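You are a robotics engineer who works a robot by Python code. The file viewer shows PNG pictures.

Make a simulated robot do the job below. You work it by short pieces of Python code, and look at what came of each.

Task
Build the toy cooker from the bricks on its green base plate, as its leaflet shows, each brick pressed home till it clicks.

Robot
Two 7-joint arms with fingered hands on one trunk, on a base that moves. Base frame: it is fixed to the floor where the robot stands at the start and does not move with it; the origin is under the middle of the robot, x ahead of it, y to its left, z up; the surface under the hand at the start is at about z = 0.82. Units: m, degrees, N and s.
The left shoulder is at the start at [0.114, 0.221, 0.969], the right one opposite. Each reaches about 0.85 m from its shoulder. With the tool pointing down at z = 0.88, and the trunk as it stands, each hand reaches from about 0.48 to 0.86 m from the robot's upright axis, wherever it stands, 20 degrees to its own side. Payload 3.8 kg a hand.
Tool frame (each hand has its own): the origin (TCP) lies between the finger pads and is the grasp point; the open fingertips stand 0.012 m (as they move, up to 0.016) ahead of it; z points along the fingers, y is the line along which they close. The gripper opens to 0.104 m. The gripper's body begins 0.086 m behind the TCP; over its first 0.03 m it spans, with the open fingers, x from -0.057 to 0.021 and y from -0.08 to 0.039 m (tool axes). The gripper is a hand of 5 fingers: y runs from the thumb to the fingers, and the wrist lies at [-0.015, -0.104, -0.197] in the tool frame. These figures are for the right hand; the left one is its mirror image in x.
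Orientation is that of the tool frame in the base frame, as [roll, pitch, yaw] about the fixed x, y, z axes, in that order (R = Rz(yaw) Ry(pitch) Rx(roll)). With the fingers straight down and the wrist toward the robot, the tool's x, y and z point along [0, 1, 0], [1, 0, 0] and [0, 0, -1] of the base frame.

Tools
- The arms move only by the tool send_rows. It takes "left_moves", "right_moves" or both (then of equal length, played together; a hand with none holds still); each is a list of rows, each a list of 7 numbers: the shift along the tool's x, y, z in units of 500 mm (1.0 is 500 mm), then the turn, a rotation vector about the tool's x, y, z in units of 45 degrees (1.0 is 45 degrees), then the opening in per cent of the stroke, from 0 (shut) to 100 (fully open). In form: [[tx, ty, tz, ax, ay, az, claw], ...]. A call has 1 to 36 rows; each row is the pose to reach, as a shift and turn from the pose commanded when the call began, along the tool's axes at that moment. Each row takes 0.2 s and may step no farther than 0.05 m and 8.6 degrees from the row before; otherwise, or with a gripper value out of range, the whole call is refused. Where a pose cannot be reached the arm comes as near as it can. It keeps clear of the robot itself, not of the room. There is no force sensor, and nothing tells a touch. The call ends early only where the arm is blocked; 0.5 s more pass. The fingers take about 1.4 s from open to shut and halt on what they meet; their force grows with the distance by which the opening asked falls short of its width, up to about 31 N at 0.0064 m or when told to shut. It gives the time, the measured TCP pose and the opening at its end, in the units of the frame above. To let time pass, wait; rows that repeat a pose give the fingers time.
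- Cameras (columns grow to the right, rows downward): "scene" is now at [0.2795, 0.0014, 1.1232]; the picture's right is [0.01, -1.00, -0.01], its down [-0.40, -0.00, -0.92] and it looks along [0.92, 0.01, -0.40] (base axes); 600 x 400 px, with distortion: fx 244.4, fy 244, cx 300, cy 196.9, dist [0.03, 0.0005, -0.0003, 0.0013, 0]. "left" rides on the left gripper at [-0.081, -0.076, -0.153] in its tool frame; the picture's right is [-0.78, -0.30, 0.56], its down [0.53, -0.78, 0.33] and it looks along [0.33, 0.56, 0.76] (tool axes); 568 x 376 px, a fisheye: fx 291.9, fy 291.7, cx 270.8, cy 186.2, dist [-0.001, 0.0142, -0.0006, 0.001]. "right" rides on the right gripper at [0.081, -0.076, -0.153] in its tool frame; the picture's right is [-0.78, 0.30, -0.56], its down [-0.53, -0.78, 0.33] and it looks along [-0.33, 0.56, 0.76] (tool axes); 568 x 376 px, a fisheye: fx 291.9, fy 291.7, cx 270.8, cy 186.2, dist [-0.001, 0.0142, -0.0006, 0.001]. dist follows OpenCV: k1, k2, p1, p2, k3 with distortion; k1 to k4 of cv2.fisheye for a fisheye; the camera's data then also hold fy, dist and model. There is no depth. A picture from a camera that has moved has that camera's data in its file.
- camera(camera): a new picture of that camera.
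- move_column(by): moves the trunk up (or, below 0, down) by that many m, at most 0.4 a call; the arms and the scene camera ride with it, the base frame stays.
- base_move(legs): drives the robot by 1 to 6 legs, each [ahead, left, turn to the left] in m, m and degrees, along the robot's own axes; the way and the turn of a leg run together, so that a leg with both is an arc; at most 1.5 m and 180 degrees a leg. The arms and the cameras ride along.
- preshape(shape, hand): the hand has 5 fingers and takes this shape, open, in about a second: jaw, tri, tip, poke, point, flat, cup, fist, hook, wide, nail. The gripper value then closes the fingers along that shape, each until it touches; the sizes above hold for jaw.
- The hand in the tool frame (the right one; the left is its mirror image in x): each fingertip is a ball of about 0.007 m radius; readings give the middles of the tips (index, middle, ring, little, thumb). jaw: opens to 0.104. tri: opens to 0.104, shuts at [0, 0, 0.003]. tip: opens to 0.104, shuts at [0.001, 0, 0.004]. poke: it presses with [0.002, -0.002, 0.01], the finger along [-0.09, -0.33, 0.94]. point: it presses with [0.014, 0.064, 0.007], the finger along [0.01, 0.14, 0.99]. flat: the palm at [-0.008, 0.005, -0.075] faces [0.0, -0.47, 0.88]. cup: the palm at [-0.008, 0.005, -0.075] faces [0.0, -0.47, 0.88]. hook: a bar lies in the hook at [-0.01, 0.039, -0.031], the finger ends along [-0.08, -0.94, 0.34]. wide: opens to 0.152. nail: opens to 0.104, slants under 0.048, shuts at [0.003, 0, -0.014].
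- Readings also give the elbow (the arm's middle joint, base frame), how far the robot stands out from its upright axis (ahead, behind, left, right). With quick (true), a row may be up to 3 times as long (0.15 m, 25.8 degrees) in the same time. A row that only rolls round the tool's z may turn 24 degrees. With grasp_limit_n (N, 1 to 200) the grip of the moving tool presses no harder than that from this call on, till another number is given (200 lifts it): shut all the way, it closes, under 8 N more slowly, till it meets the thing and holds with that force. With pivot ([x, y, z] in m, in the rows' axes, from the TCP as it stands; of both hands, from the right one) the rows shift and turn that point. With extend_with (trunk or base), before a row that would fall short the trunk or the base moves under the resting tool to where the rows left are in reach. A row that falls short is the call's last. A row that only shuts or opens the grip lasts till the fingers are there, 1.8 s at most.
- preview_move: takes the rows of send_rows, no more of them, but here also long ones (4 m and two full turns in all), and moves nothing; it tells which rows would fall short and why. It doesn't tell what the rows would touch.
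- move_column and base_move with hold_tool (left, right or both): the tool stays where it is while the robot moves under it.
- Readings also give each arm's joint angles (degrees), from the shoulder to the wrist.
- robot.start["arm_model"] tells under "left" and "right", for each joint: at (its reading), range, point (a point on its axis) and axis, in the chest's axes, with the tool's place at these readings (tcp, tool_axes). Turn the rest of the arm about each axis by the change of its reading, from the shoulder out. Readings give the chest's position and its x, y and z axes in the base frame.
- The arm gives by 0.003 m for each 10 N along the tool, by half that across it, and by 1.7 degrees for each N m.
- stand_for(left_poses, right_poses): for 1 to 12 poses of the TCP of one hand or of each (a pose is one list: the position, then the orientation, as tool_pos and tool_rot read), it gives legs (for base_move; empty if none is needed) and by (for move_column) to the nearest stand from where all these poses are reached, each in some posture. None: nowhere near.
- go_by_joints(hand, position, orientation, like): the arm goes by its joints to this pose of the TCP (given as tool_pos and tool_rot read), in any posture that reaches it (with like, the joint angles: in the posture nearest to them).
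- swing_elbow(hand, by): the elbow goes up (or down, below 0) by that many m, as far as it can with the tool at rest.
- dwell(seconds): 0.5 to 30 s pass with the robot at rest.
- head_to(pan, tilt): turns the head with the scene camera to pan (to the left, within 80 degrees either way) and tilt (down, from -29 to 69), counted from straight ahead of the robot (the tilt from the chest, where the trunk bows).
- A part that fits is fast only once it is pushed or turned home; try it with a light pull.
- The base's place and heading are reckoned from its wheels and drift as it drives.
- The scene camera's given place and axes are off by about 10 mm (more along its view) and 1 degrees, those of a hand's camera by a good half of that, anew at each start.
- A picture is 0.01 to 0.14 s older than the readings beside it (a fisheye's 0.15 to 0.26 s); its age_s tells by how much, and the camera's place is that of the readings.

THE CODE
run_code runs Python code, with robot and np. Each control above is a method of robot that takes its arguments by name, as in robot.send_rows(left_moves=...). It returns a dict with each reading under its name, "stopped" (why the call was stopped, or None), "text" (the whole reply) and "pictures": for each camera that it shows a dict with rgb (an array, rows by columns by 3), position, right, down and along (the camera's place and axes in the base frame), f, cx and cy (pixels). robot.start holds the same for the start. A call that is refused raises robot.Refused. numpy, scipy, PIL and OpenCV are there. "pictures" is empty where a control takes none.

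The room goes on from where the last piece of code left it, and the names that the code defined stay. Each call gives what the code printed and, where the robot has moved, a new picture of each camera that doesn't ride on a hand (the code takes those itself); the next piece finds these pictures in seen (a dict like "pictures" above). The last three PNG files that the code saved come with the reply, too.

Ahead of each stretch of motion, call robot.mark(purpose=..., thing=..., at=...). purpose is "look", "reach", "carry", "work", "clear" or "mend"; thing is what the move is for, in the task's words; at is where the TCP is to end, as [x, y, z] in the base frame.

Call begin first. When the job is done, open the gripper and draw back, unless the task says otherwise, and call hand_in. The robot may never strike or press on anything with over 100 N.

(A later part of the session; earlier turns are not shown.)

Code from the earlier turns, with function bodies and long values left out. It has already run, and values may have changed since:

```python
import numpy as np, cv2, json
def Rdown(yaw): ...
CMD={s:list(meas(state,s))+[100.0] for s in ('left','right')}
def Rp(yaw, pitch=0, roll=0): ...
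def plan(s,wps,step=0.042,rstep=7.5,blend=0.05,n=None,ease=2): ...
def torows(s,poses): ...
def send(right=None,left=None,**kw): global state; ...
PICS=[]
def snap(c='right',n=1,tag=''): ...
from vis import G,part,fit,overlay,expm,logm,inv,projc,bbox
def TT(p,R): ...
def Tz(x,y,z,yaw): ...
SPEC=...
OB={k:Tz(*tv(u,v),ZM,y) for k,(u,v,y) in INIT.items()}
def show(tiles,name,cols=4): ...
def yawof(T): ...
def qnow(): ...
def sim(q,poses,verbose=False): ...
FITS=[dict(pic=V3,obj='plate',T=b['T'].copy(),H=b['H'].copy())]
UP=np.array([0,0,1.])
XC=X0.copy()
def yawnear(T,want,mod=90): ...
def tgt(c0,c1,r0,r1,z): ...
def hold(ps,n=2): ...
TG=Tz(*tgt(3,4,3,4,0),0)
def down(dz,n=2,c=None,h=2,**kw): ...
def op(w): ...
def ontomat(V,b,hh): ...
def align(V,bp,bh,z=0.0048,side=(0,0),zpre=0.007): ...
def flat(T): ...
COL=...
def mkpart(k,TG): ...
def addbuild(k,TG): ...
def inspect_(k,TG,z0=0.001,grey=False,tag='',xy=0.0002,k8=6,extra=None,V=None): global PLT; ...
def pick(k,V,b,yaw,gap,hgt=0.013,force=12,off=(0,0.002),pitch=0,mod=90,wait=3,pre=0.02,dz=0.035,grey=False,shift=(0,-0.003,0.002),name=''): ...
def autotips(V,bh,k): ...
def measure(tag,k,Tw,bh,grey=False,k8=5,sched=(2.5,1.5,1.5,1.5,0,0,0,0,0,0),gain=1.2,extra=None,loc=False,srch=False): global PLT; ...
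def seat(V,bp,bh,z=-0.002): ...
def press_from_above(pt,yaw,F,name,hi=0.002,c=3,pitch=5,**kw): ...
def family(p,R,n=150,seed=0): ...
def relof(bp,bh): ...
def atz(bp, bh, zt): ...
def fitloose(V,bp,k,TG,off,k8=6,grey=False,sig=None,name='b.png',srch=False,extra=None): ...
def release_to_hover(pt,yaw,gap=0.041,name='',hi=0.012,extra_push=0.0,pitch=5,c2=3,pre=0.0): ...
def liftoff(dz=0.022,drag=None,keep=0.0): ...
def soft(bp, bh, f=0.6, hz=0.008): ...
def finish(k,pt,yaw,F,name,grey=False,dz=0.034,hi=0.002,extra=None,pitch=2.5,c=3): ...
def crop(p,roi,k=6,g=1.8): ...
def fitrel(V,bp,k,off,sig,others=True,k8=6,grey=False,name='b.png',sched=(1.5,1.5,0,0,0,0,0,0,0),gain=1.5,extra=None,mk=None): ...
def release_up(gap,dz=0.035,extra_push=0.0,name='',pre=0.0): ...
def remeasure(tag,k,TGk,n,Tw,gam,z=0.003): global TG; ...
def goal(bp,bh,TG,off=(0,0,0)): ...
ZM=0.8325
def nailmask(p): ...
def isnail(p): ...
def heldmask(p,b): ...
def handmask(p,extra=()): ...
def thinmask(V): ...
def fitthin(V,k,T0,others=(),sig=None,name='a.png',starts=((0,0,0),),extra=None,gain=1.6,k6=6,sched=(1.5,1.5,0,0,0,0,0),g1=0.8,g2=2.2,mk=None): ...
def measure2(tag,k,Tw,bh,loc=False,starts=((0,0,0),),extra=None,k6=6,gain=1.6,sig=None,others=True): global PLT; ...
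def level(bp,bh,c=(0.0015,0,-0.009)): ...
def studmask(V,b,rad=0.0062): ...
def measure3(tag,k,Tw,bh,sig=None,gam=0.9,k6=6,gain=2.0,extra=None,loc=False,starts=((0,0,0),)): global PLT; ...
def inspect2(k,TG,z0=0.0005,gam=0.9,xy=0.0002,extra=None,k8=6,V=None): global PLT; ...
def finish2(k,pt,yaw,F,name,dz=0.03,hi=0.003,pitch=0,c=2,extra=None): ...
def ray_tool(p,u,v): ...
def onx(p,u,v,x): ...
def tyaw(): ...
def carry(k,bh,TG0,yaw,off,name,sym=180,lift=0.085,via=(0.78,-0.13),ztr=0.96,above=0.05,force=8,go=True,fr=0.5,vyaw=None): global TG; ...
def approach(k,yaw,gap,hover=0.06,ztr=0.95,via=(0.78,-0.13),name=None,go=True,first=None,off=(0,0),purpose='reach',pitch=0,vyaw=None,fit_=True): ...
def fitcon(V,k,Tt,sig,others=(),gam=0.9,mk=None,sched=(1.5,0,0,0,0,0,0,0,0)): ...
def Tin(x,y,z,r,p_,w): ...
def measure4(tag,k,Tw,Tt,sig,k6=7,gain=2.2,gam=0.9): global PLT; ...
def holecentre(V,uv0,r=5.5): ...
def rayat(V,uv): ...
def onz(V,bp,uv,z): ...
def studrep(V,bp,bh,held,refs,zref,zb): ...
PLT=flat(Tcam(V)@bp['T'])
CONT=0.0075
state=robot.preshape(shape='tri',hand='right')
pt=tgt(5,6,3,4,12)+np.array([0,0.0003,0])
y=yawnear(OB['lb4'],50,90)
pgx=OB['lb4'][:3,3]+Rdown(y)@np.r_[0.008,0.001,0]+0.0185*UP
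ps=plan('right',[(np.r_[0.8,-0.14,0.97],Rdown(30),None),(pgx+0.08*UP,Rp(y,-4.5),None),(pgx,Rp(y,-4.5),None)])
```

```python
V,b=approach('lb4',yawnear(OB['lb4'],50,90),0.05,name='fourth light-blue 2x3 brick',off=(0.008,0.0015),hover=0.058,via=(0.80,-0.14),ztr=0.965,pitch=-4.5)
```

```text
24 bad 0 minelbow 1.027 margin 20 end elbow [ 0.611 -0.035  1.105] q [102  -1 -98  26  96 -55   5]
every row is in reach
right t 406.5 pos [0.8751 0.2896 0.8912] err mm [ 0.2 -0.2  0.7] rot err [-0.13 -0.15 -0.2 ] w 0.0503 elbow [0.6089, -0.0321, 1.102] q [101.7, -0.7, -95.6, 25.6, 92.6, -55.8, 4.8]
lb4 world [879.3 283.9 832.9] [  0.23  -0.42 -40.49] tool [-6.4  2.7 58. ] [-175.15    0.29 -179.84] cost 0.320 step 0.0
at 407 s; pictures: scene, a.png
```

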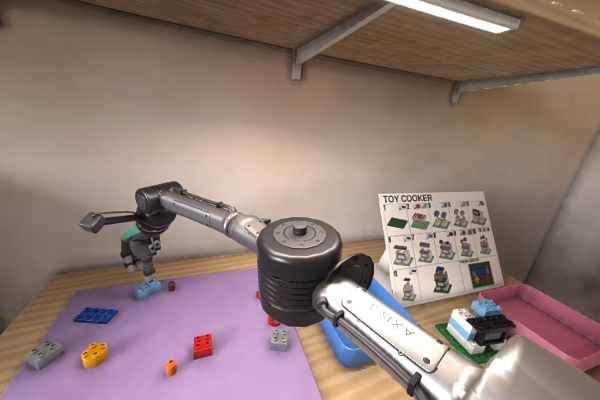

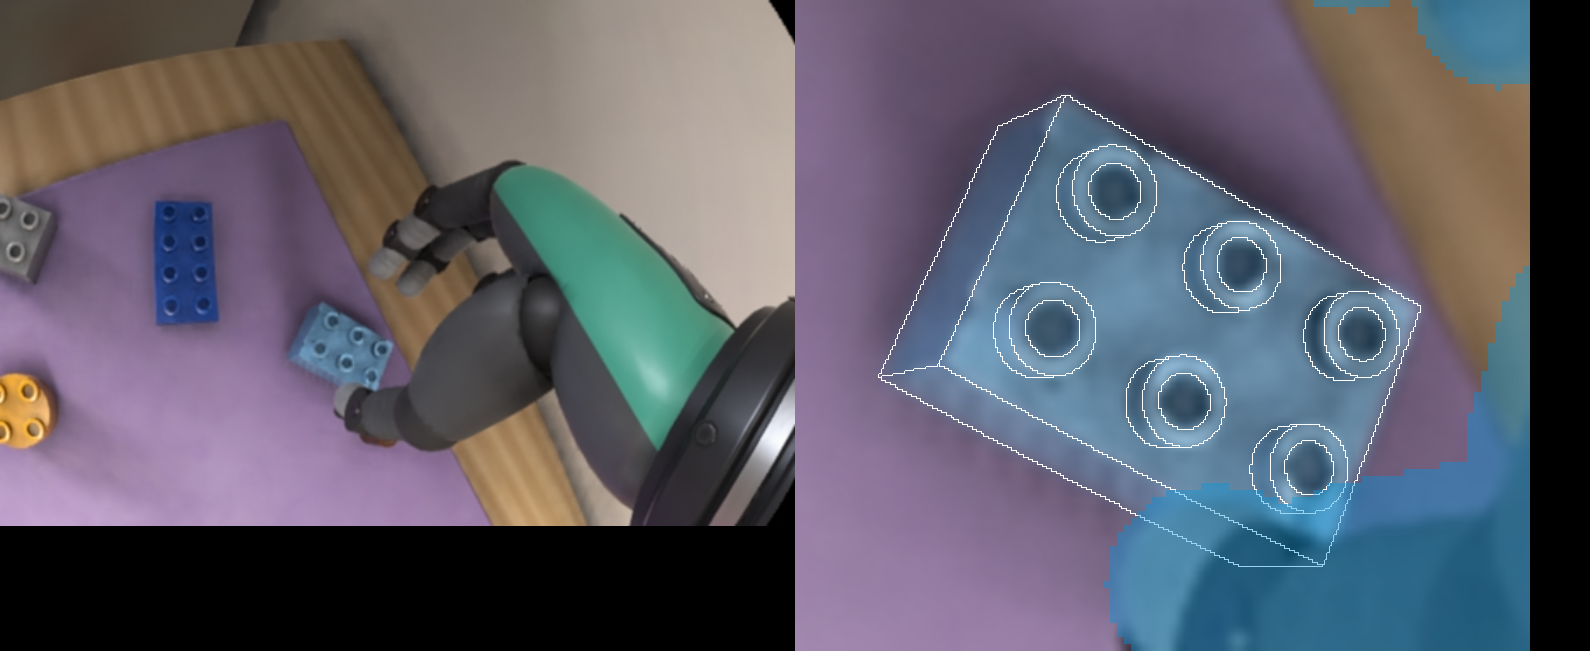

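```python
Vl,bh=pick('lb4',V,b,50,0.042,hgt=0.0185,force=8,off=(0.0078,0.001),pitch=-4.5,grey=False,mod=90,name='fourth light-blue 2x3 brick',shift=(0,0,-0.001))
```

```text
grasp at [0.8733 0.29   0.851 ] 49.6
right t 409.4 pos [0.8741 0.2894 0.8509] err mm [ 0.8 -0.6 -0.1] rot err [-0.13 -0.15 -0.05] w 0.0298 elbow [0.6073, -0.0313, 1.0843] q [97.8, -0.9, -95.5, 25.1, 90.7, -52.4, 4.9]
[[0.009, 0.0193, 0.0041], [-0.0077, 0.0207, 0.0028], [-0.0003, -0.022, 0.0029]]
right t 410.9 pos [0.8743 0.2899 0.8864] err mm [ 1.  -0.1  0.4] rot err [-0.21 -0.09 -0.15] w 0.0283 elbow [0.6127, -0.0369, 1.1008] q [100.9, 0.2, -94.0, 27.2, 90.2, -55.7, 5.9]
[[0.009, 0.0193, 0.0041], [-0.0091, 0.0216, 0.0038], [-0.0003, -0.022, 0.0029]]
held lb4 tool [-7.   0.2 17.6] [-176.54   -1.89  179.48] cost 0.294 sd [ 0.29  0.43  0.6  11.13  7.92  6.12] step [ 0.   -0.    0.    0.08 -0.27  0.03]
at 411 s; pictures: scene, a.png
```

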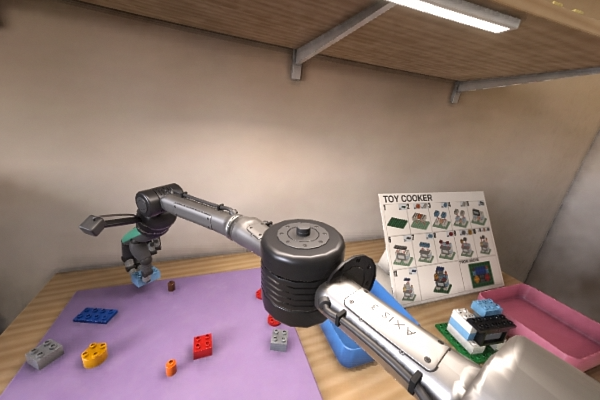

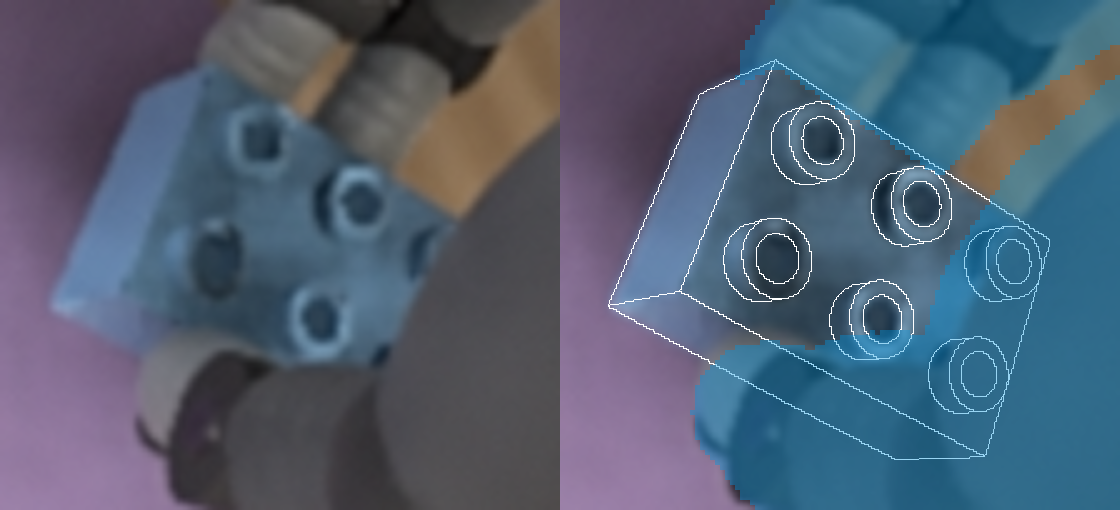

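```python
TG0=Tz(*tgt(1,3,3,4,9),0)
carry('lb4',bh,TG0,yawof(PLT)+90,off=(-0.006,0.002,0.015),name='fourth light-blue 2x3 brick',sym=180,fr=0.6,via=(0.79,-0.16),lift=0.055,ztr=0.975,above=0.025,force=8)
V,bp,bh=measure('lb4 over',"lb4",PLT,bh,grey=False,loc=True)
```

```text
24 bad 0 minelbow 1.042 margin 20 end elbow [ 0.372 -0.485  1.042] q [125 125 -98 108  78 -71   1]
every row is in reach
right t 415.9 pos [ 0.7802 -0.4335  0.9185] err mm [-0.3  0.2  0.9] rot err [ 0.12 -0.03 -0.03] w 0.0279 elbow [0.3789, -0.478, 1.0227] q [131.7, 125.1, -101.1, 107.4, 75.7, -75.1, -0.3]
build world [ 766.3 -474.7  828.1] [ -0.07   0.38 -80.39] cost 0.274 sd [0.05 0.05 0.13 1.05 0.75 0.71] step [ 0.   -0.   -0.   -0.04  0.02  0.01]
held lb4 tool [-7.5  0.5 17.4] [-176.48   -2.21  179.35] cost 0.434 sd [0.23 0.32 0.51 7.2  5.48 4.32] step [ 0.15  0.18 -0.39  1.01 -0.1   1.  ]
REL (plate axes) [-6.1  2.8 15.1] [0.02 0.1  0.02]
at 416 s; pictures: scene, b.png
```

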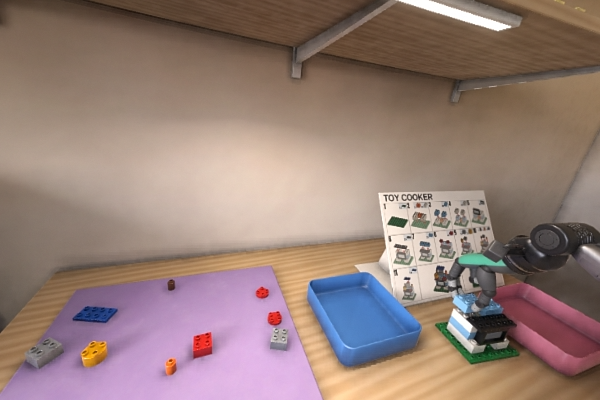

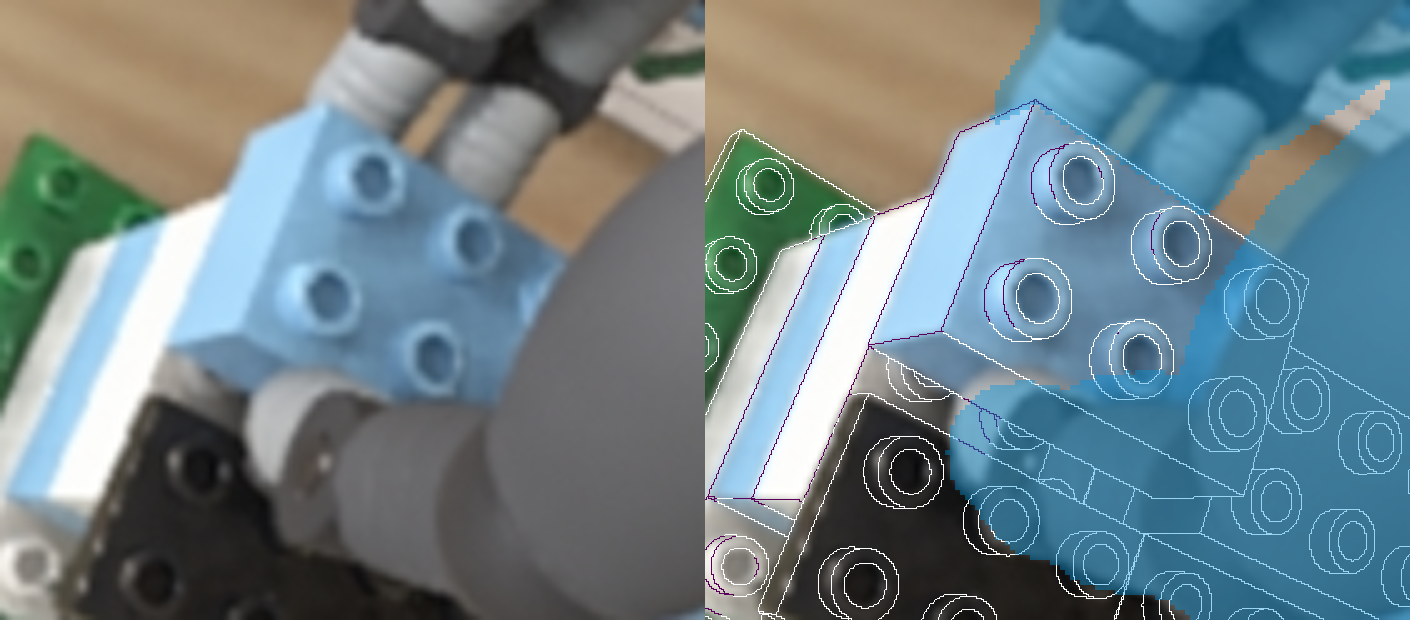

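```python
BT=np.array([-0.0005,0.0006,0])
Tw=align(V,bp,bh,z=0.0042,zpre=0.0046,side=(-0.002,0.0012))
V,bp,bh=measure('lb4 al',"lb4",Tw,bh)
```

```text
right t 417.2 pos [ 0.7797 -0.4402  0.9062] err mm [ 0.2  0.3 -0.5] rot err [ 0.3   0.08 -0.11] w 0.0279 elbow [0.3744, -0.4785, 1.0241] q [131.2, 125.9, -102.1, 106.7, 75.8, -73.3, -1.5]
build world [ 766.8 -474.3  828.9] [ -0.17   0.38 -80.49] cost 0.255 sd [0.04 0.04 0.11 0.98 0.64 0.63] step [ 0.   -0.    0.01  0.03 -0.03 -0.05]
held lb4 tool [-7.5  0.1 17.3] [-177.36   -1.61  179.45] cost 0.432 sd [0.21 0.33 0.5  7.29 5.05 4.21] step [ 0.05  0.08 -0.11  1.11 -0.33  0.51]
REL (plate axes) [0.3 0.  3.8] [-0.86 -0.44 -0.05]
at 417 s; pictures: scene, b.png
```

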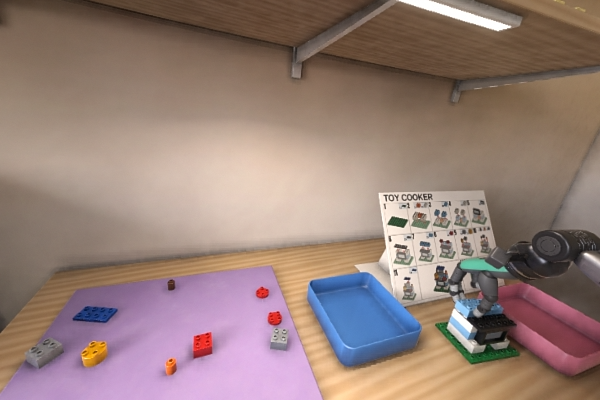

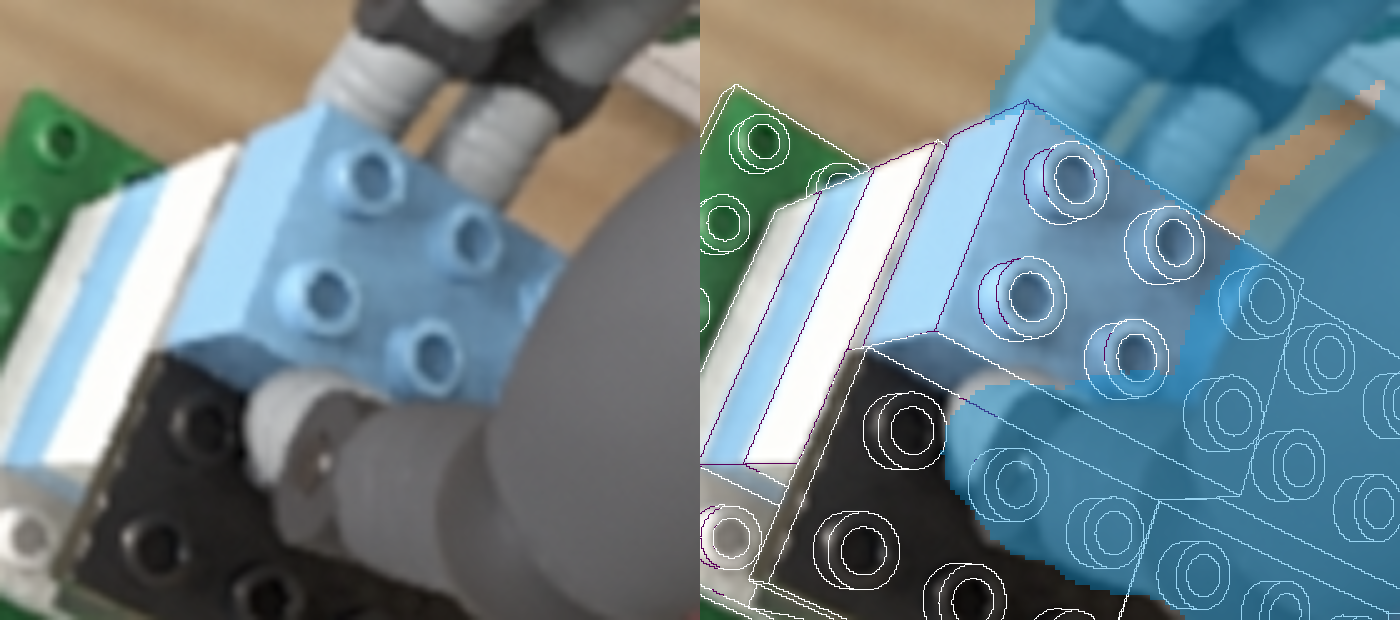

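```python
robot.mark(purpose='work',thing='press the fourth light-blue 2x3 brick onto its studs',at=[float(x) for x in CMD['right'][0]-0.003*UP])
Tw=PLT.copy();down(0.0045,n=3)
V,bp,bh=measure('lb4 seat',"lb4",Tw,bh);print(state['right_fingertips'])
```

```text
right t 418.3 pos [ 0.781  -0.4406  0.9048] err mm [ 1.5 -0.1  2.6] rot err [ 0.22 -0.03 -0.01] w 0.0279 elbow [0.3744, -0.4785, 1.0241] q [131.0, 126.0, -102.3, 106.5, 75.8, -72.8, -1.6]
build world [ 767.7 -474.2  828.4] [ -0.2    0.36 -80.63] cost 0.257 sd [0.04 0.04 0.11 0.96 0.65 0.6 ] step [-0.   -0.    0.   -0.04  0.03 -0.02]
held lb4 tool [-7.1 -0.5 16. ] [-177.44   -2.11 -179.74] cost 0.393 sd [0.23 0.34 0.5  6.78 5.09 4.22] step [ 0.03 -0.   -0.15 -1.77  0.61 -0.42]
REL (plate axes) [-0.3 -0.8  3.9] [-0.68 -0.05 -0.64]
[[0.009, 0.0193, 0.0041], [-0.0093, 0.0198, 0.0038], [-0.0254, -0.0052, -0.0649], [-0.0378, -0.0059, -0.071], [0.0011, -0.0217, 0.0031]]
at 418 s; pictures: scene, b.png
```

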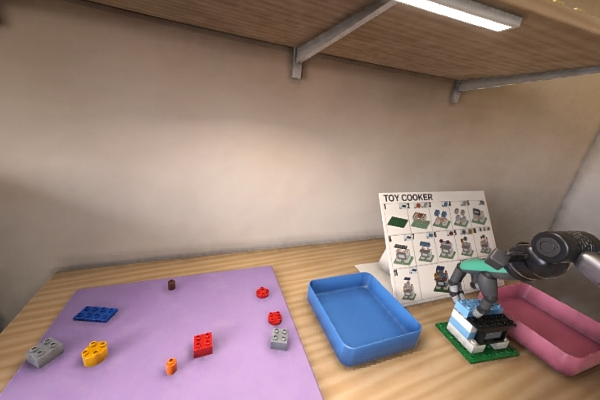

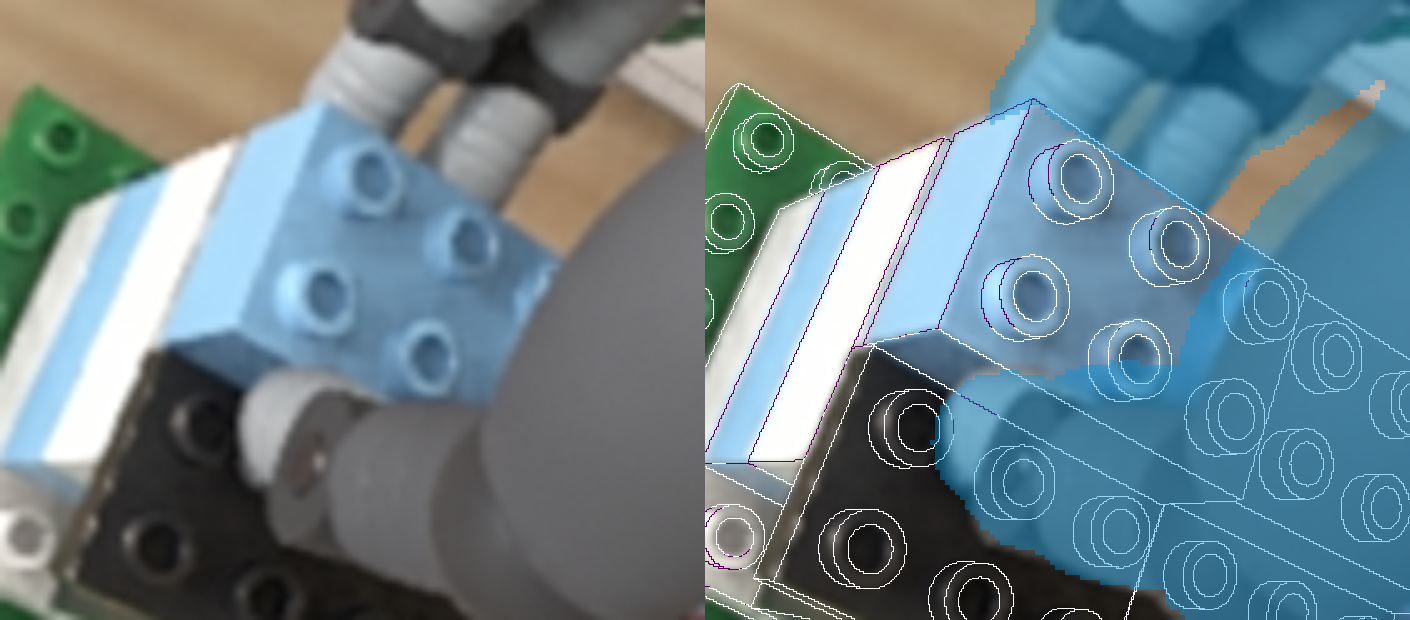

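```python
pt=tgt(1,2,3,4,12)+np.array([0,0.0003,0])
release_to_hover(pt,0,name='the fourth light-blue 2x3 brick',gap=0.038,pitch=4.5,pre=-0.0005)
V,bp,b=inspect_('lb4',TG,0.003,xy=0.0003)
```

```text
right t 422.0 pos [ 0.7789 -0.4392  0.9304] err mm [0.4 0.8 1.5] rot err [-0.1  -0.02  0.03] w 0.009 elbow [0.3542, -0.4713, 1.0045] q [135.0, 131.2, -100.8, 109.7, 76.9, -70.2, -4.4]
build world [ 765.5 -474.5  827.7] [ -0.18   0.46 -80.61] cost 0.258 sd [0.05 0.05 0.14 1.11 0.86 0.67] step [-0.   -0.   -0.01 -0.21  0.75  0.09]
PLACED lb4 [-0.2 -0.4  3.2] [-1.36  0.58  0.05] cost 0.344 sd [0.14 0.2  0.33 5.92 4.74 2.44]
corner gaps mm [([-48.0, 0.0], 3.8), ([-48.0, 32.0], 3.1), ([-0.0, 0.0], 3.3), ([-0.0, 32.0], 2.6)]
at 422 s; pictures: scene, b.png
```

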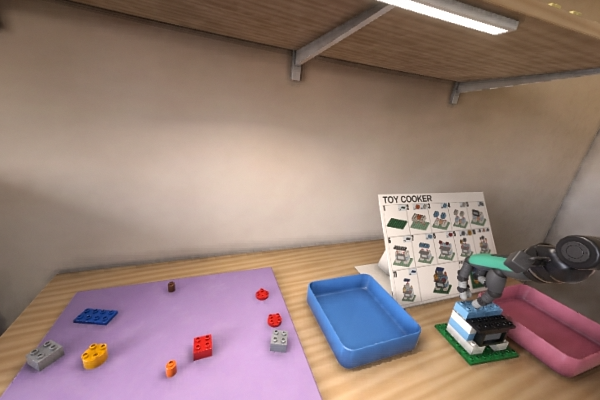

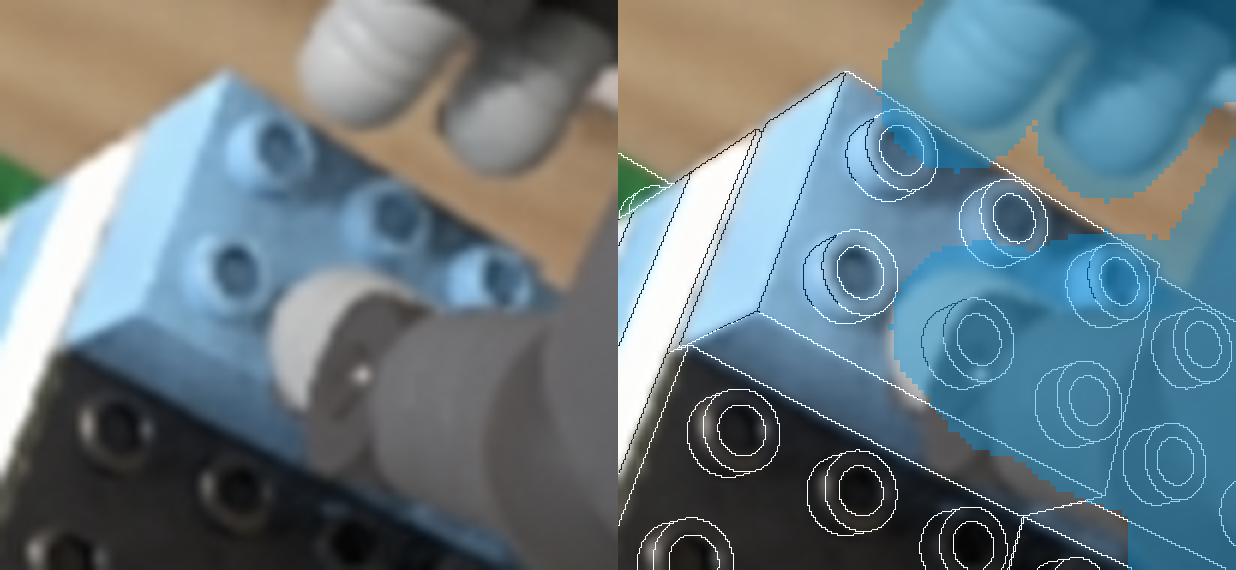

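```python
import inspect
print(CONT,pt,CMD['right'][0],tyaw())
V,bp,b=finish('lb4',pt,0,45,'the fourth light-blue 2x3 brick',pitch=4.5,hi=0.003)
```

```text
0.0075 [-0.032   0.0163  0.0768] [ 0.7785 -0.44    0.9289] 9.368204332746814
right t 423.9 pos [ 0.7785 -0.4391  0.9174] err mm [ 2.1  1.1 14.7] rot err [ 0.03 -1.41  0.11] w 0.0024 elbow [0.3448, -0.4684, 1.0032] q [134.4, 132.8, -102.6, 110.2, 76.5, -66.5, -5.1]
press: tcp over nominal contact mm [2.1 1.1 1.2] [[0.0085, 0.0068, 0.004], [-0.008, 0.0069, 0.0032], [0.0003, -0.0105, 0.004]]
right t 425.6 pos [ 0.7785 -0.4391  0.9511] err mm [ 0.   0.  -0.3] rot err [0.   0.   0.21] w 0.004 elbow [0.3585, -0.4797, 1.0144] q [133.4, 129.4, -96.5, 109.6, 78.8, -72.7, -3.4]
build world [ 766.7 -474.1  826.4] [ -0.19   0.5  -80.82] cost 0.244 sd [0.05 0.05 0.16 1.1  1.04 0.68] step [-0.    0.   -0.01 -0.15  0.78  0.05]
PLACED lb4 [-0.1 -0.2  0.1] [-0.04  0.13  0.17] cost 0.350 sd [0.12 0.15 0.33 6.34 5.45 2.49]
corner gaps mm [([-48.0, 0.0], 0.2), ([-48.0, 32.0], 0.2), ([-0.0, 0.0], 0.1), ([-0.0, 32.0], 0.1)]
at 426 s; pictures: scene, b.png
```

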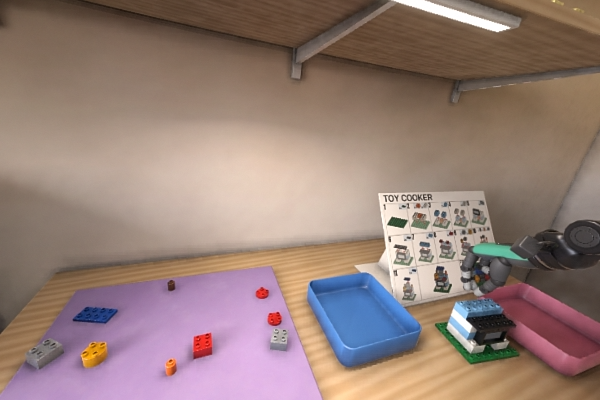

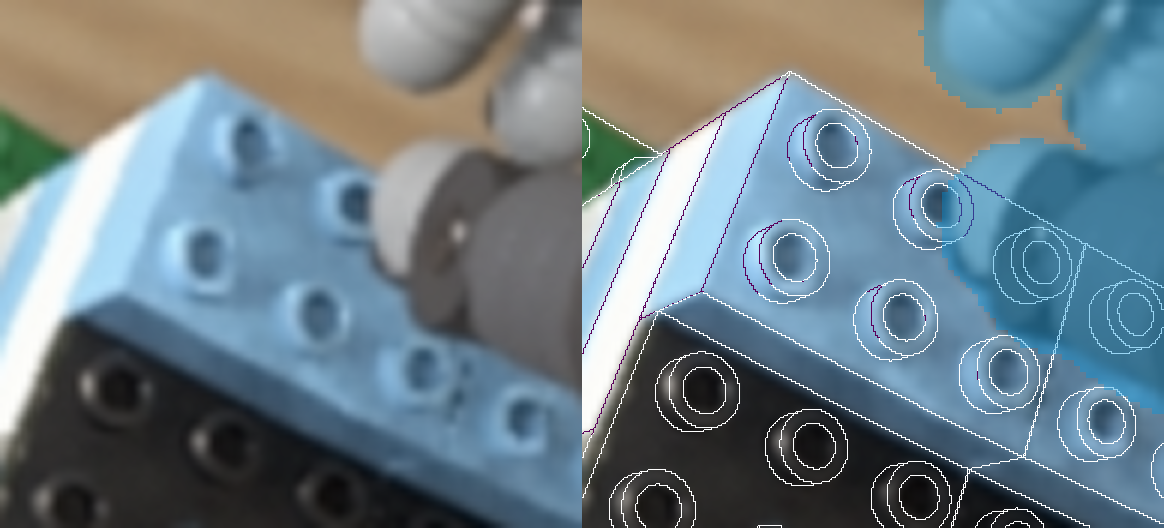

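```python
addbuild('lb4',TG);PLT[2,3]=0.8277
import os
print(os.getcwd(),sorted(os.listdir('.'))[:80])
print(SPEC);print(COL);print(G)
print({k:(np.round(v[:3,3],4).tolist(),round(yawof(v),1)) for k,v in OB.items()})
```

```text
/workdir/runs/start0 ['.link', '.mark', '.new', '.shown', '__pycache__', 'a.png', 'b.png', 'c.png', 'left.png', 'now.json', 'pics', 'printed.txt', 'right.png', 'scene.png', 'vis.py']
{'w4b': (4, 2, 3, 'box'), 'w4c': (4, 2, 3, 'box'), 'w3a': (3, 2, 3, 'box'), 'w3b': (3, 2, 3, 'box'), 'orange': (2, 2, 3, 'box'), 'red': (2, 2, 3, 'box'), 'grey1': (2, 2, 3, 'box'), 'grey2': (2, 2, 3, 'box'), 'lb1': (3, 2, 3, 'box'), 'lb2': (3, 2, 3, 'box'), 'lb3': (3, 2, 3, 'box'), 'lb4': (3, 2, 3, 'box'), 'bk1': (3, 2, 1, 'box'), 'bk2': (3, 2, 1, 'box'), 'blue': (4, 2, 1, 'box'), 'win': (4, 1, 6, 'window'), 'yel': (2, 2, 3, 'round'), 'rp1': (2, 2, 1, 'round'), 'rp2': (2, 2, 1, 'round'), 'o11': (1, 1, 3, 'round'), 'brown': (1, 1, 3, 'round')}
{'w4b': 'white', 'w4c': 'white', 'w3a': 'white', 'w3b': 'white', 'orange': 'orange', 'o11': 'orange', 'grey1': 'grey', 'grey2': 'grey', 'lb1': 'lb', 'lb2': 'lb', 'lb3': 'lb', 'lb4': 'lb', 'bk1': 'black', 'bk2': 'black', 'win': 'black', 'blue': 'blue', 'yel': 'yellow', 'rp1': 'red', 'rp2': 'red', 'brown': 'brown'}
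{'P': 0.016, 'gap': 0.0001, 'rs': 0.0047, 'ri': 0.0029, 'hs': 0.0042, 'hp': 0.0064, 'psf': 0.85, 'gam': 1.0}
{'w4b': ([0.7099, 0.0585, 0.8318], np.float64(-25.3)), 'w4c': ([0.853, 0.0953, 0.8316], np.float64(-31.9)), 'w3a': ([0.6233, 0.2529, 0.8317], np.float64(92.3)), 'w3b': ([0.559, 0.3178, 0.8316], np.float64(-7.4)), 'orange': ([0.6219, 0.1488, 0.8316], np.float64(-25.7)), 'red': ([0.7282, 0.1138, 0.8316], np.float64(16.8)), 'grey1': ([0.7404, -0.0293, 0.8316], np.float64(-7.6)), 'grey2': ([0.7187, 0.3646, 0.8325], np.float64(-25.7)), 'lb1': ([0.6402, 0.0268, 0.8316], np.float64(52.1)), 'lb2': ([0.6598, -0.0399, 0.8316], np.float64(-18.6)), 'lb3': ([0.8248, 0.2002, 0.8325], np.float64(106.1)), 'lb4': ([0.88, 0.2835, 0.8325], np.float64(-40.2)), 'bk1': ([0.7174, 0.2291, 0.8316], np.float64(107.8)), 'bk2': ([0.8035, 0.266, 0.8325], np.float64(8.5)), 'blue': ([0.8065, 0.345, 0.8325], np.float64(84.0)), 'win': ([0.7808, 0.1167, 0.8316], np.float64(92.0)), 'yel': ([0.714, 0.2855, 0.8325], np.float64(-3.8)), 'rp1': ([0.7966, -0.0196, 0.8316], np.float64(10.9)), 'rp2': ([0.8759, 0.0131, 0.8316], np.float64(55.6)), 'o11': ([0.6877, 0.152, 0.8325], np.float64(0.0)), 'brown': ([0.891, 0.2335, 0.8325], np.float64(0.0))}
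at 426 s; pictures: none, as the robot has not moved
```

```python
for i in (0,1): print(PICS[i]['cam'],PICS[i]['rgb'].shape)
show([cv2.resize(PICS[0]['rgb'],None,fx=2,fy=2,interpolation=cv2.INTER_CUBIC)],'a.png')
show([cv2.resize(PICS[1]['rgb'],None,fx=2,fy=2,interpolation=cv2.INTER_CUBIC)],'b.png')
```

```text
right (376, 568, 3)
right (376, 568, 3)
at 426 s; pictures: a.png, b.png
```

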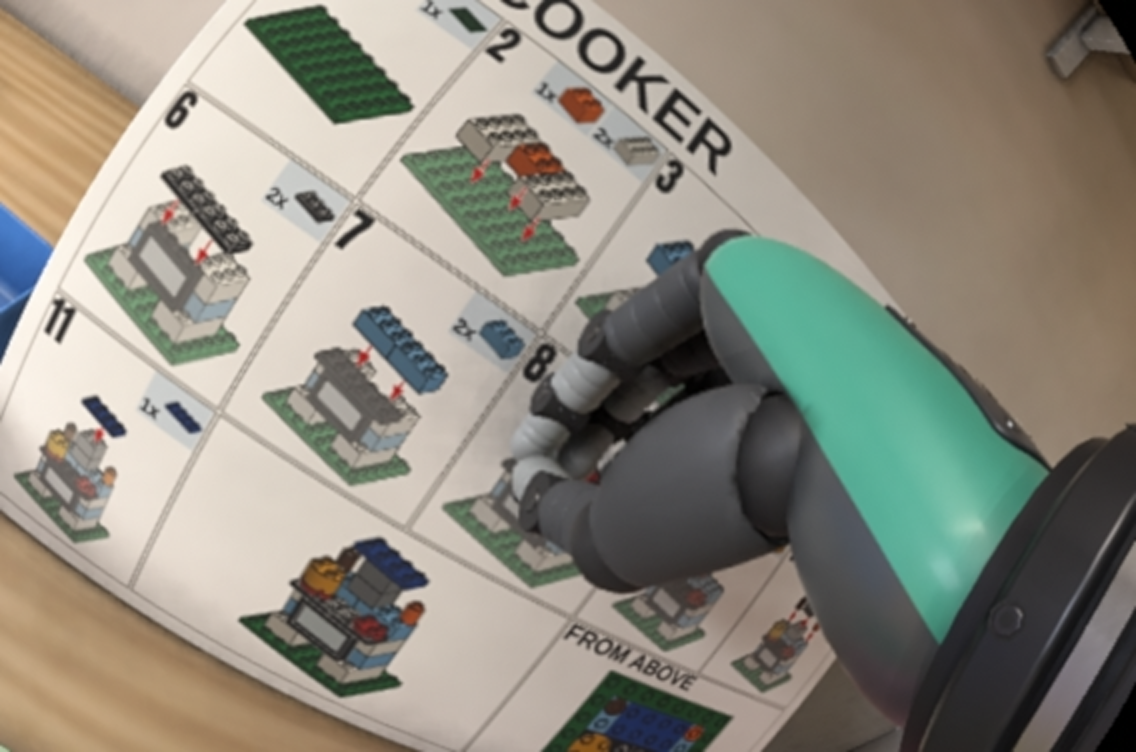

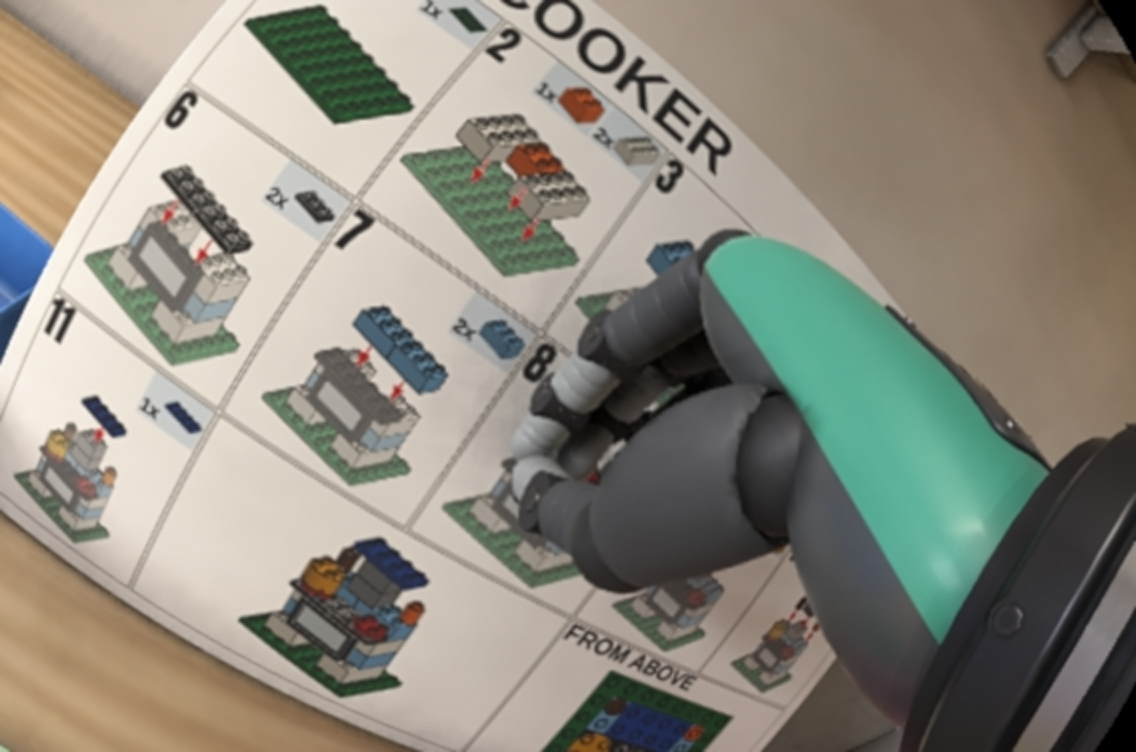

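```python
p0,R0,c0=CMD['right']
for k,yaws in (('rp1',(-79,11,101)),('rp2',(-34,56))):
    for yaw in yaws:
        p=OB[k][:3,3].copy();p[2]=0.8245
        ps=hold(plan('right',[(np.r_[0.78,-0.16,0.97],Rdown((tyaw()+yaw)/2),40),(p+0.08*UP,Rdown(yaw),40),(p,Rdown(yaw),40)],blend=0.07))
        q_,txt=sim(qnow(),ps);print(k,yaw,len(ps),txt);print('   ',robot.preview_move(right_moves=torows('right',ps[:36]))['text'][:300])
```

```text
rp1 -79 18 bad 0 minelbow 1.014 margin 1 end elbow [ 0.66  -0.22   1.112] q [ 105   37 -109   88   79 -108  155]
    every row is in reach
right fingertips at the last pose, as now bent (base frame): [[0.808, -0.026, 0.821], [0.79, -0.03, 0.821], [0.771, -0.017, 0.88], [0.759, -0.018, 0.887], [0.796, -0.01, 0.822]]
rp1 11 16 bad 0 minelbow 1.014 margin 14 end elbow [ 0.613 -0.357  1.122] q [ 114   65 -119  119   48  -64   84]
    every row is in reach
right fingertips at the last pose, as now bent (base frame): [[0.805, -0.009, 0.821], [0.808, -0.026, 0.821], [0.795, -0.045, 0.88], [0.797, -0.057, 0.887], [0.789, -0.021, 0.822]]
rp1 101 18 bad 0 minelbow 1.014 margin 18 end elbow [ 0.618 -0.35   1.121] q [ 113   64 -119   91  131  -51  -66]
    every row is in reach
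right fingertips at the last pose, as now bent (base frame): [[0.787, -0.012, 0.821], [0.805, -0.009, 0.821], [0.823, -0.021, 0.88], [0.835, -0.02, 0.887], [0.799, -0.028, 0.822]]
rp2 -34 18 bad 0 minelbow 1.014 margin 13 end elbow [ 0.658 -0.231  1.12 ] q [ 108   39 -113   86   61  -85  114]
    every row is in reach
right fingertips at the last pose, as now bent (base frame): [[0.889, 0.016, 0.821], [0.879, 0.001, 0.821], [0.857, -0.003, 0.88], [0.849, -0.013, 0.887], [0.869, 0.019, 0.822]]
rp2 56 18 bad 0 minelbow 1.014 margin 18 end elbow [ 0.631 -0.325  1.121] q [ 111   58 -117   89   96  -35    0]
    every row is in reach
right fingertips at the last pose, as now bent (base frame): [[0.874, 0.026, 0.821], [0.889, 0.016, 0.821], [0.893, -0.006, 0.88], [0.903, -0.014, 0.887], [0.872, 0.006, 0.822]]
at 426 s; pictures: scene
```

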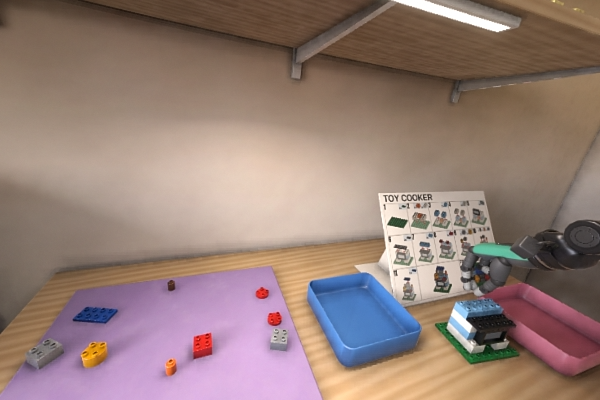

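```python
robot.mark(purpose='reach',thing='the first red round 2x2 plate',at=[0.879,0.010,0.8245])
state=robot.preshape(shape='nail',hand='right');CMD['right'][2]=100.0
OB['rp2']=Tz(0.878,0.011,ZM,55.6);OB['rp1']=Tz(0.797,-0.021,ZM,10.9)
V,b=approach('rp2',-34.4,0.042,name='the first red round 2x2 plate',off=(-0.003,0),hover=0.035,via=(0.80,-0.20),ztr=0.965,vyaw=-12)
print(V['tips'])
```

```text
17 bad 0 minelbow 1.014 margin 17 end elbow [ 0.656 -0.241  1.137] q [ 112   41 -111   88   63  -89  111]
every row is in reach
right t 430.8 pos [0.8775 0.0086 0.8683] err mm [1.2 0.1 0.8] rot err [-0.06 -0.08 -0.  ] w 0.0428 elbow [0.654, -0.241, 1.1321] q [112.0, 41.4, -110.7, 88.6, 63.3, -89.2, 111.1]
rp2 world [875.4  12.  830.1] [-0.12 -0.02 56.08] tool [ 3.8 -2.4 37.3] [-179.99   -0.08   -0.43] cost 0.269 step 0.0
[[ 0.0019  0.0285 -0.0141]
 [-0.0089 -0.0044 -0.0479]
 [-0.0252 -0.0076 -0.0551]
 [-0.0371 -0.0076 -0.0608]
 [ 0.0013 -0.0289 -0.0149]]
at 431 s; pictures: scene, a.png
```

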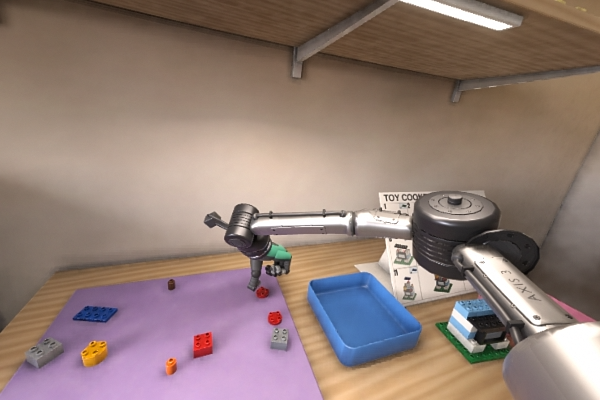

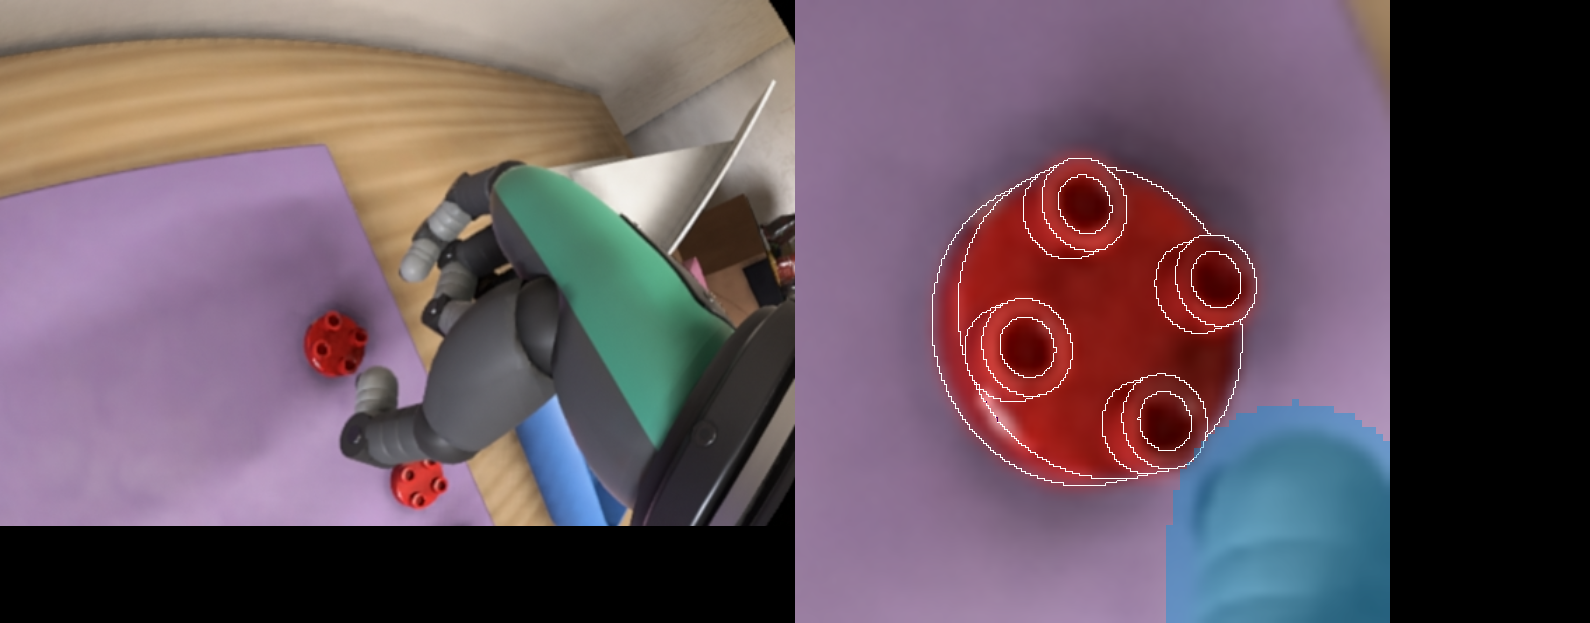

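```python
def picknail(k,V,b,yaw,gap,off=(-0.0022,0),zt=0.8245,force=5,mod=90,name='',dz=0.04):
    T=ontomat(V,b,SPEC[k][2]*G['hp']);y=yawnear(T,yaw,mod);R=Rdown(y);pg=np.r_[T[:2,3],zt]+R@np.r_[off,0];print('grasp at',pg,round(y,1));c=op(gap)
    ps=plan('right',[(pg+0.016*UP,R,c),(pg+0.003*UP,R,c)],step=0.016,blend=0.01)
    r=send(ps+[(pg,R,c)]*2+[(pg,R,0)]*3,grasp_limit_n=force);print(np.array(r['right_fingertips'])[[0,4]].tolist())
    for f in FITS:
        if f['obj']==k:f['obj']=k+'_old'
    robot.mark(purpose='carry',thing=name or k,at=[float(x) for x in PLT[:3,3]+0.06*UP])
    r=send(hold([(pg+UP*z,R,0) for z in np.arange(0.008,dz+1e-4,0.008)],2))
    Vl=snap(n=3,tag=k+' lifted');print(Vl['tips'][[0,4]].tolist())
    Tt=inv(TT(pg,R))@T;Tt[2,3]=-0.0055
    return Vl,Tt
Vl,Tt=picknail('rp2',V,b,-34.4,0.042,name='the first red round 2x2 plate')
bh=fitthin(Vl,'rp2',inv(XC)@Tt,g1=1.0,g2=None,starts=((0,0,0),(0,0,-0.003),(0.002,0,0.002)),gain=1.3)
show([crop(Vl,[150,90,420,330],3,1.2)],'b.png')
```

```text
grasp at [0.875  0.0124 0.8245] -34.0
right t 434.0 pos [0.8748 0.0133 0.8263] err mm [-0.2  0.9  1.8] rot err [ 0.03 -0.14  0.07] w 0.0255 elbow [0.6593, -0.2347, 1.1222] q [107.7, 39.6, -112.6, 86.8, 61.0, -85.3, 113.7]
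[[0.0019, 0.0189, -0.0127], [0.0021, -0.0219, -0.0149]]
right t 435.5 pos [0.8769 0.0124 0.8639] err mm [ 1.9  0.  -0.6] rot err [-0.06 -0.08  0.07] w 0.026 elbow [0.6537, -0.2393, 1.1305] q [110.7, 40.8, -110.1, 88.1, 62.6, -88.9, 111.1]
[[0.0022, 0.0201, -0.0132], [0.0021, -0.0219, -0.0149]]
   [ 0.6  0.5 -3.9] [176.77  -0.48   0.1 ] 0.277
   [ 0.8  0.4 -4.2] [176.84  -0.13   0.48] 0.301
   [ 0.7  0.5 -4. ] [176.88  -0.26   0.2 ] 0.301
held rp2 g1 tool [ 0.6  0.5 -3.9] [176.77  -0.48   0.1 ] cost 0.277 sd [0.24 0.21 0.38 8.95 7.21 5.14]
at 436 s; pictures: scene, a.png, b.png
```

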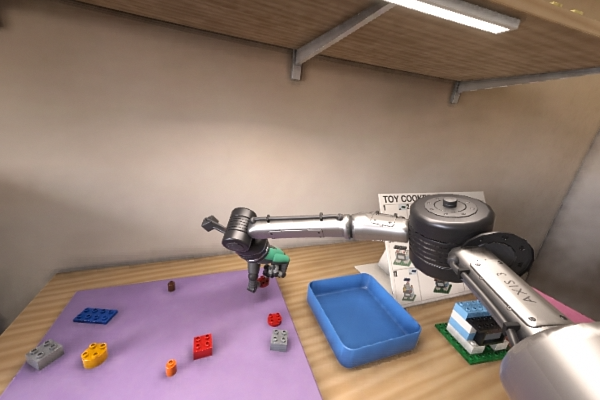

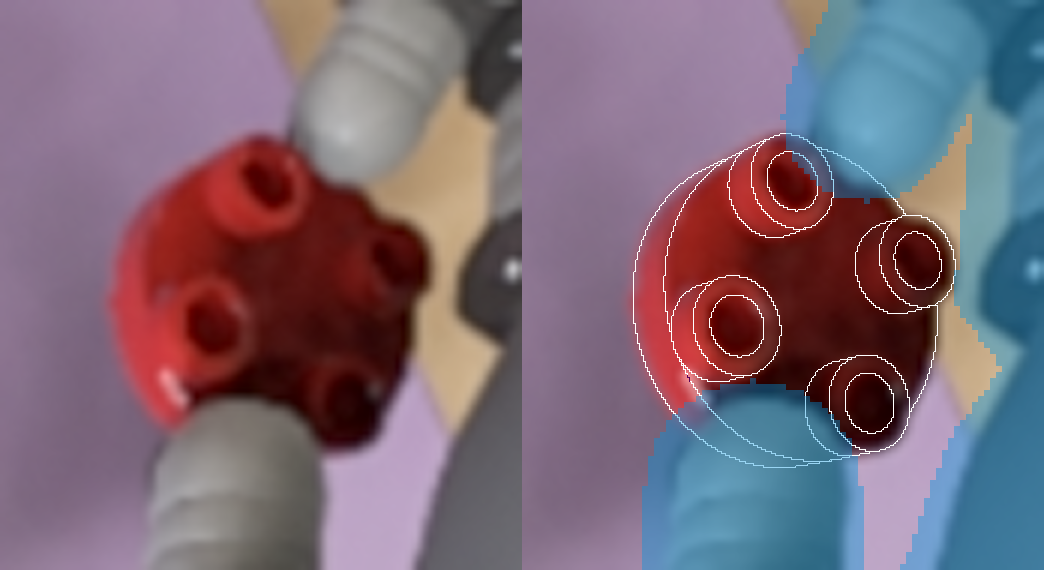

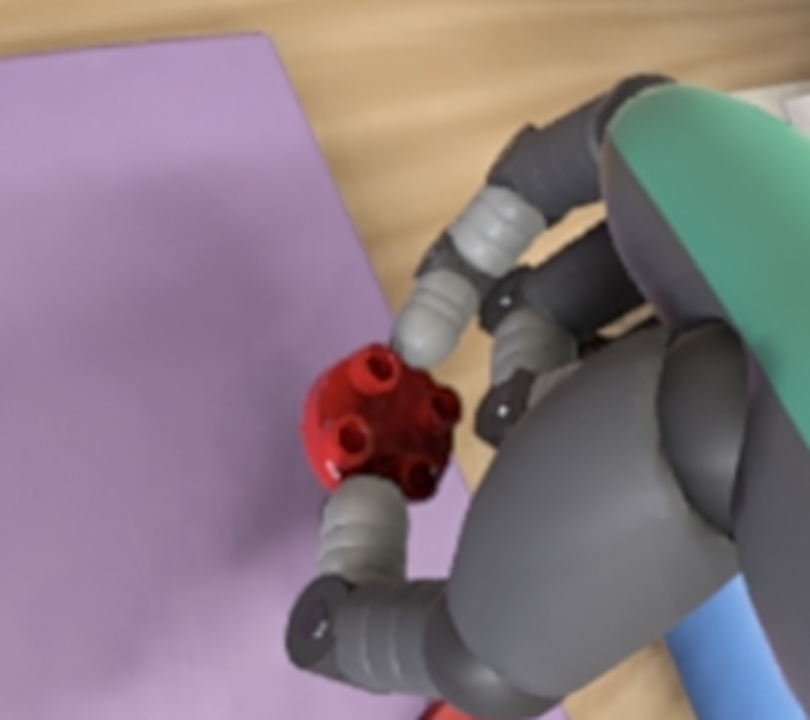

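```python
BT=np.array([-0.00035,0.0008,0])
r=carry('rp2',bh,Tz(*tgt(5,6,1,2,10),0),yawof(PLT),off=(0,-0.004,0.013),name='the first red round 2x2 plate',sym=90,via=(0.81,-0.22),lift=0.06,ztr=0.965,above=0.025,force=5,fr=0.3)
V,bp,bh=measure3('rp2 over','rp2',PLT,bh,loc=True,gam=1.0,gain=1.6,starts=((0,0,0),(0.001,0,0.001)))
show([cv2.resize(V['rgb'],None,fx=2,fy=2,interpolation=cv2.INTER_CUBIC)],'a.png')
```

```text
19 bad 0 minelbow 1.039 margin 3 end elbow [ 0.403 -0.482  1.039] q [ 130  119 -107  107   45 -104   89]
every row is in reach
right t 439.5 pos [ 0.751  -0.5081  0.9005] err mm [-0.3  0.1 -0.4] rot err [-0.13 -0.03  0.04] w 0.0261 elbow [0.3967, -0.4857, 1.07] q [117.1, 117.8, -99.4, 107.1, 50.2, -99.4, 93.1]
build world [ 769.8 -472.3  828.5] [  0.07  -0.03 -80.56] cost 0.374 sd [0.05 0.04 0.06 0.54 0.62 0.38] step [-0.    0.   -0.    0.02  0.03 -0.01]
   [ 0.3 -0.3 -3. ] [-179.95   -4.5    -1.05] 0.189
   [ 0.4 -0.3 -3.1] [179.96  -4.47  -1.17] 0.186
held rp2 g1 tool [ 0.4 -0.3 -3.1] [179.96  -4.47  -1.17] cost 0.186 sd [ 0.25  0.27  0.45 10.2   7.43  4.82]
REL [-0.6 -7.3 11.9] [-3.78  3.25  1.11]
at 440 s; pictures: scene, b.png, a.png
```

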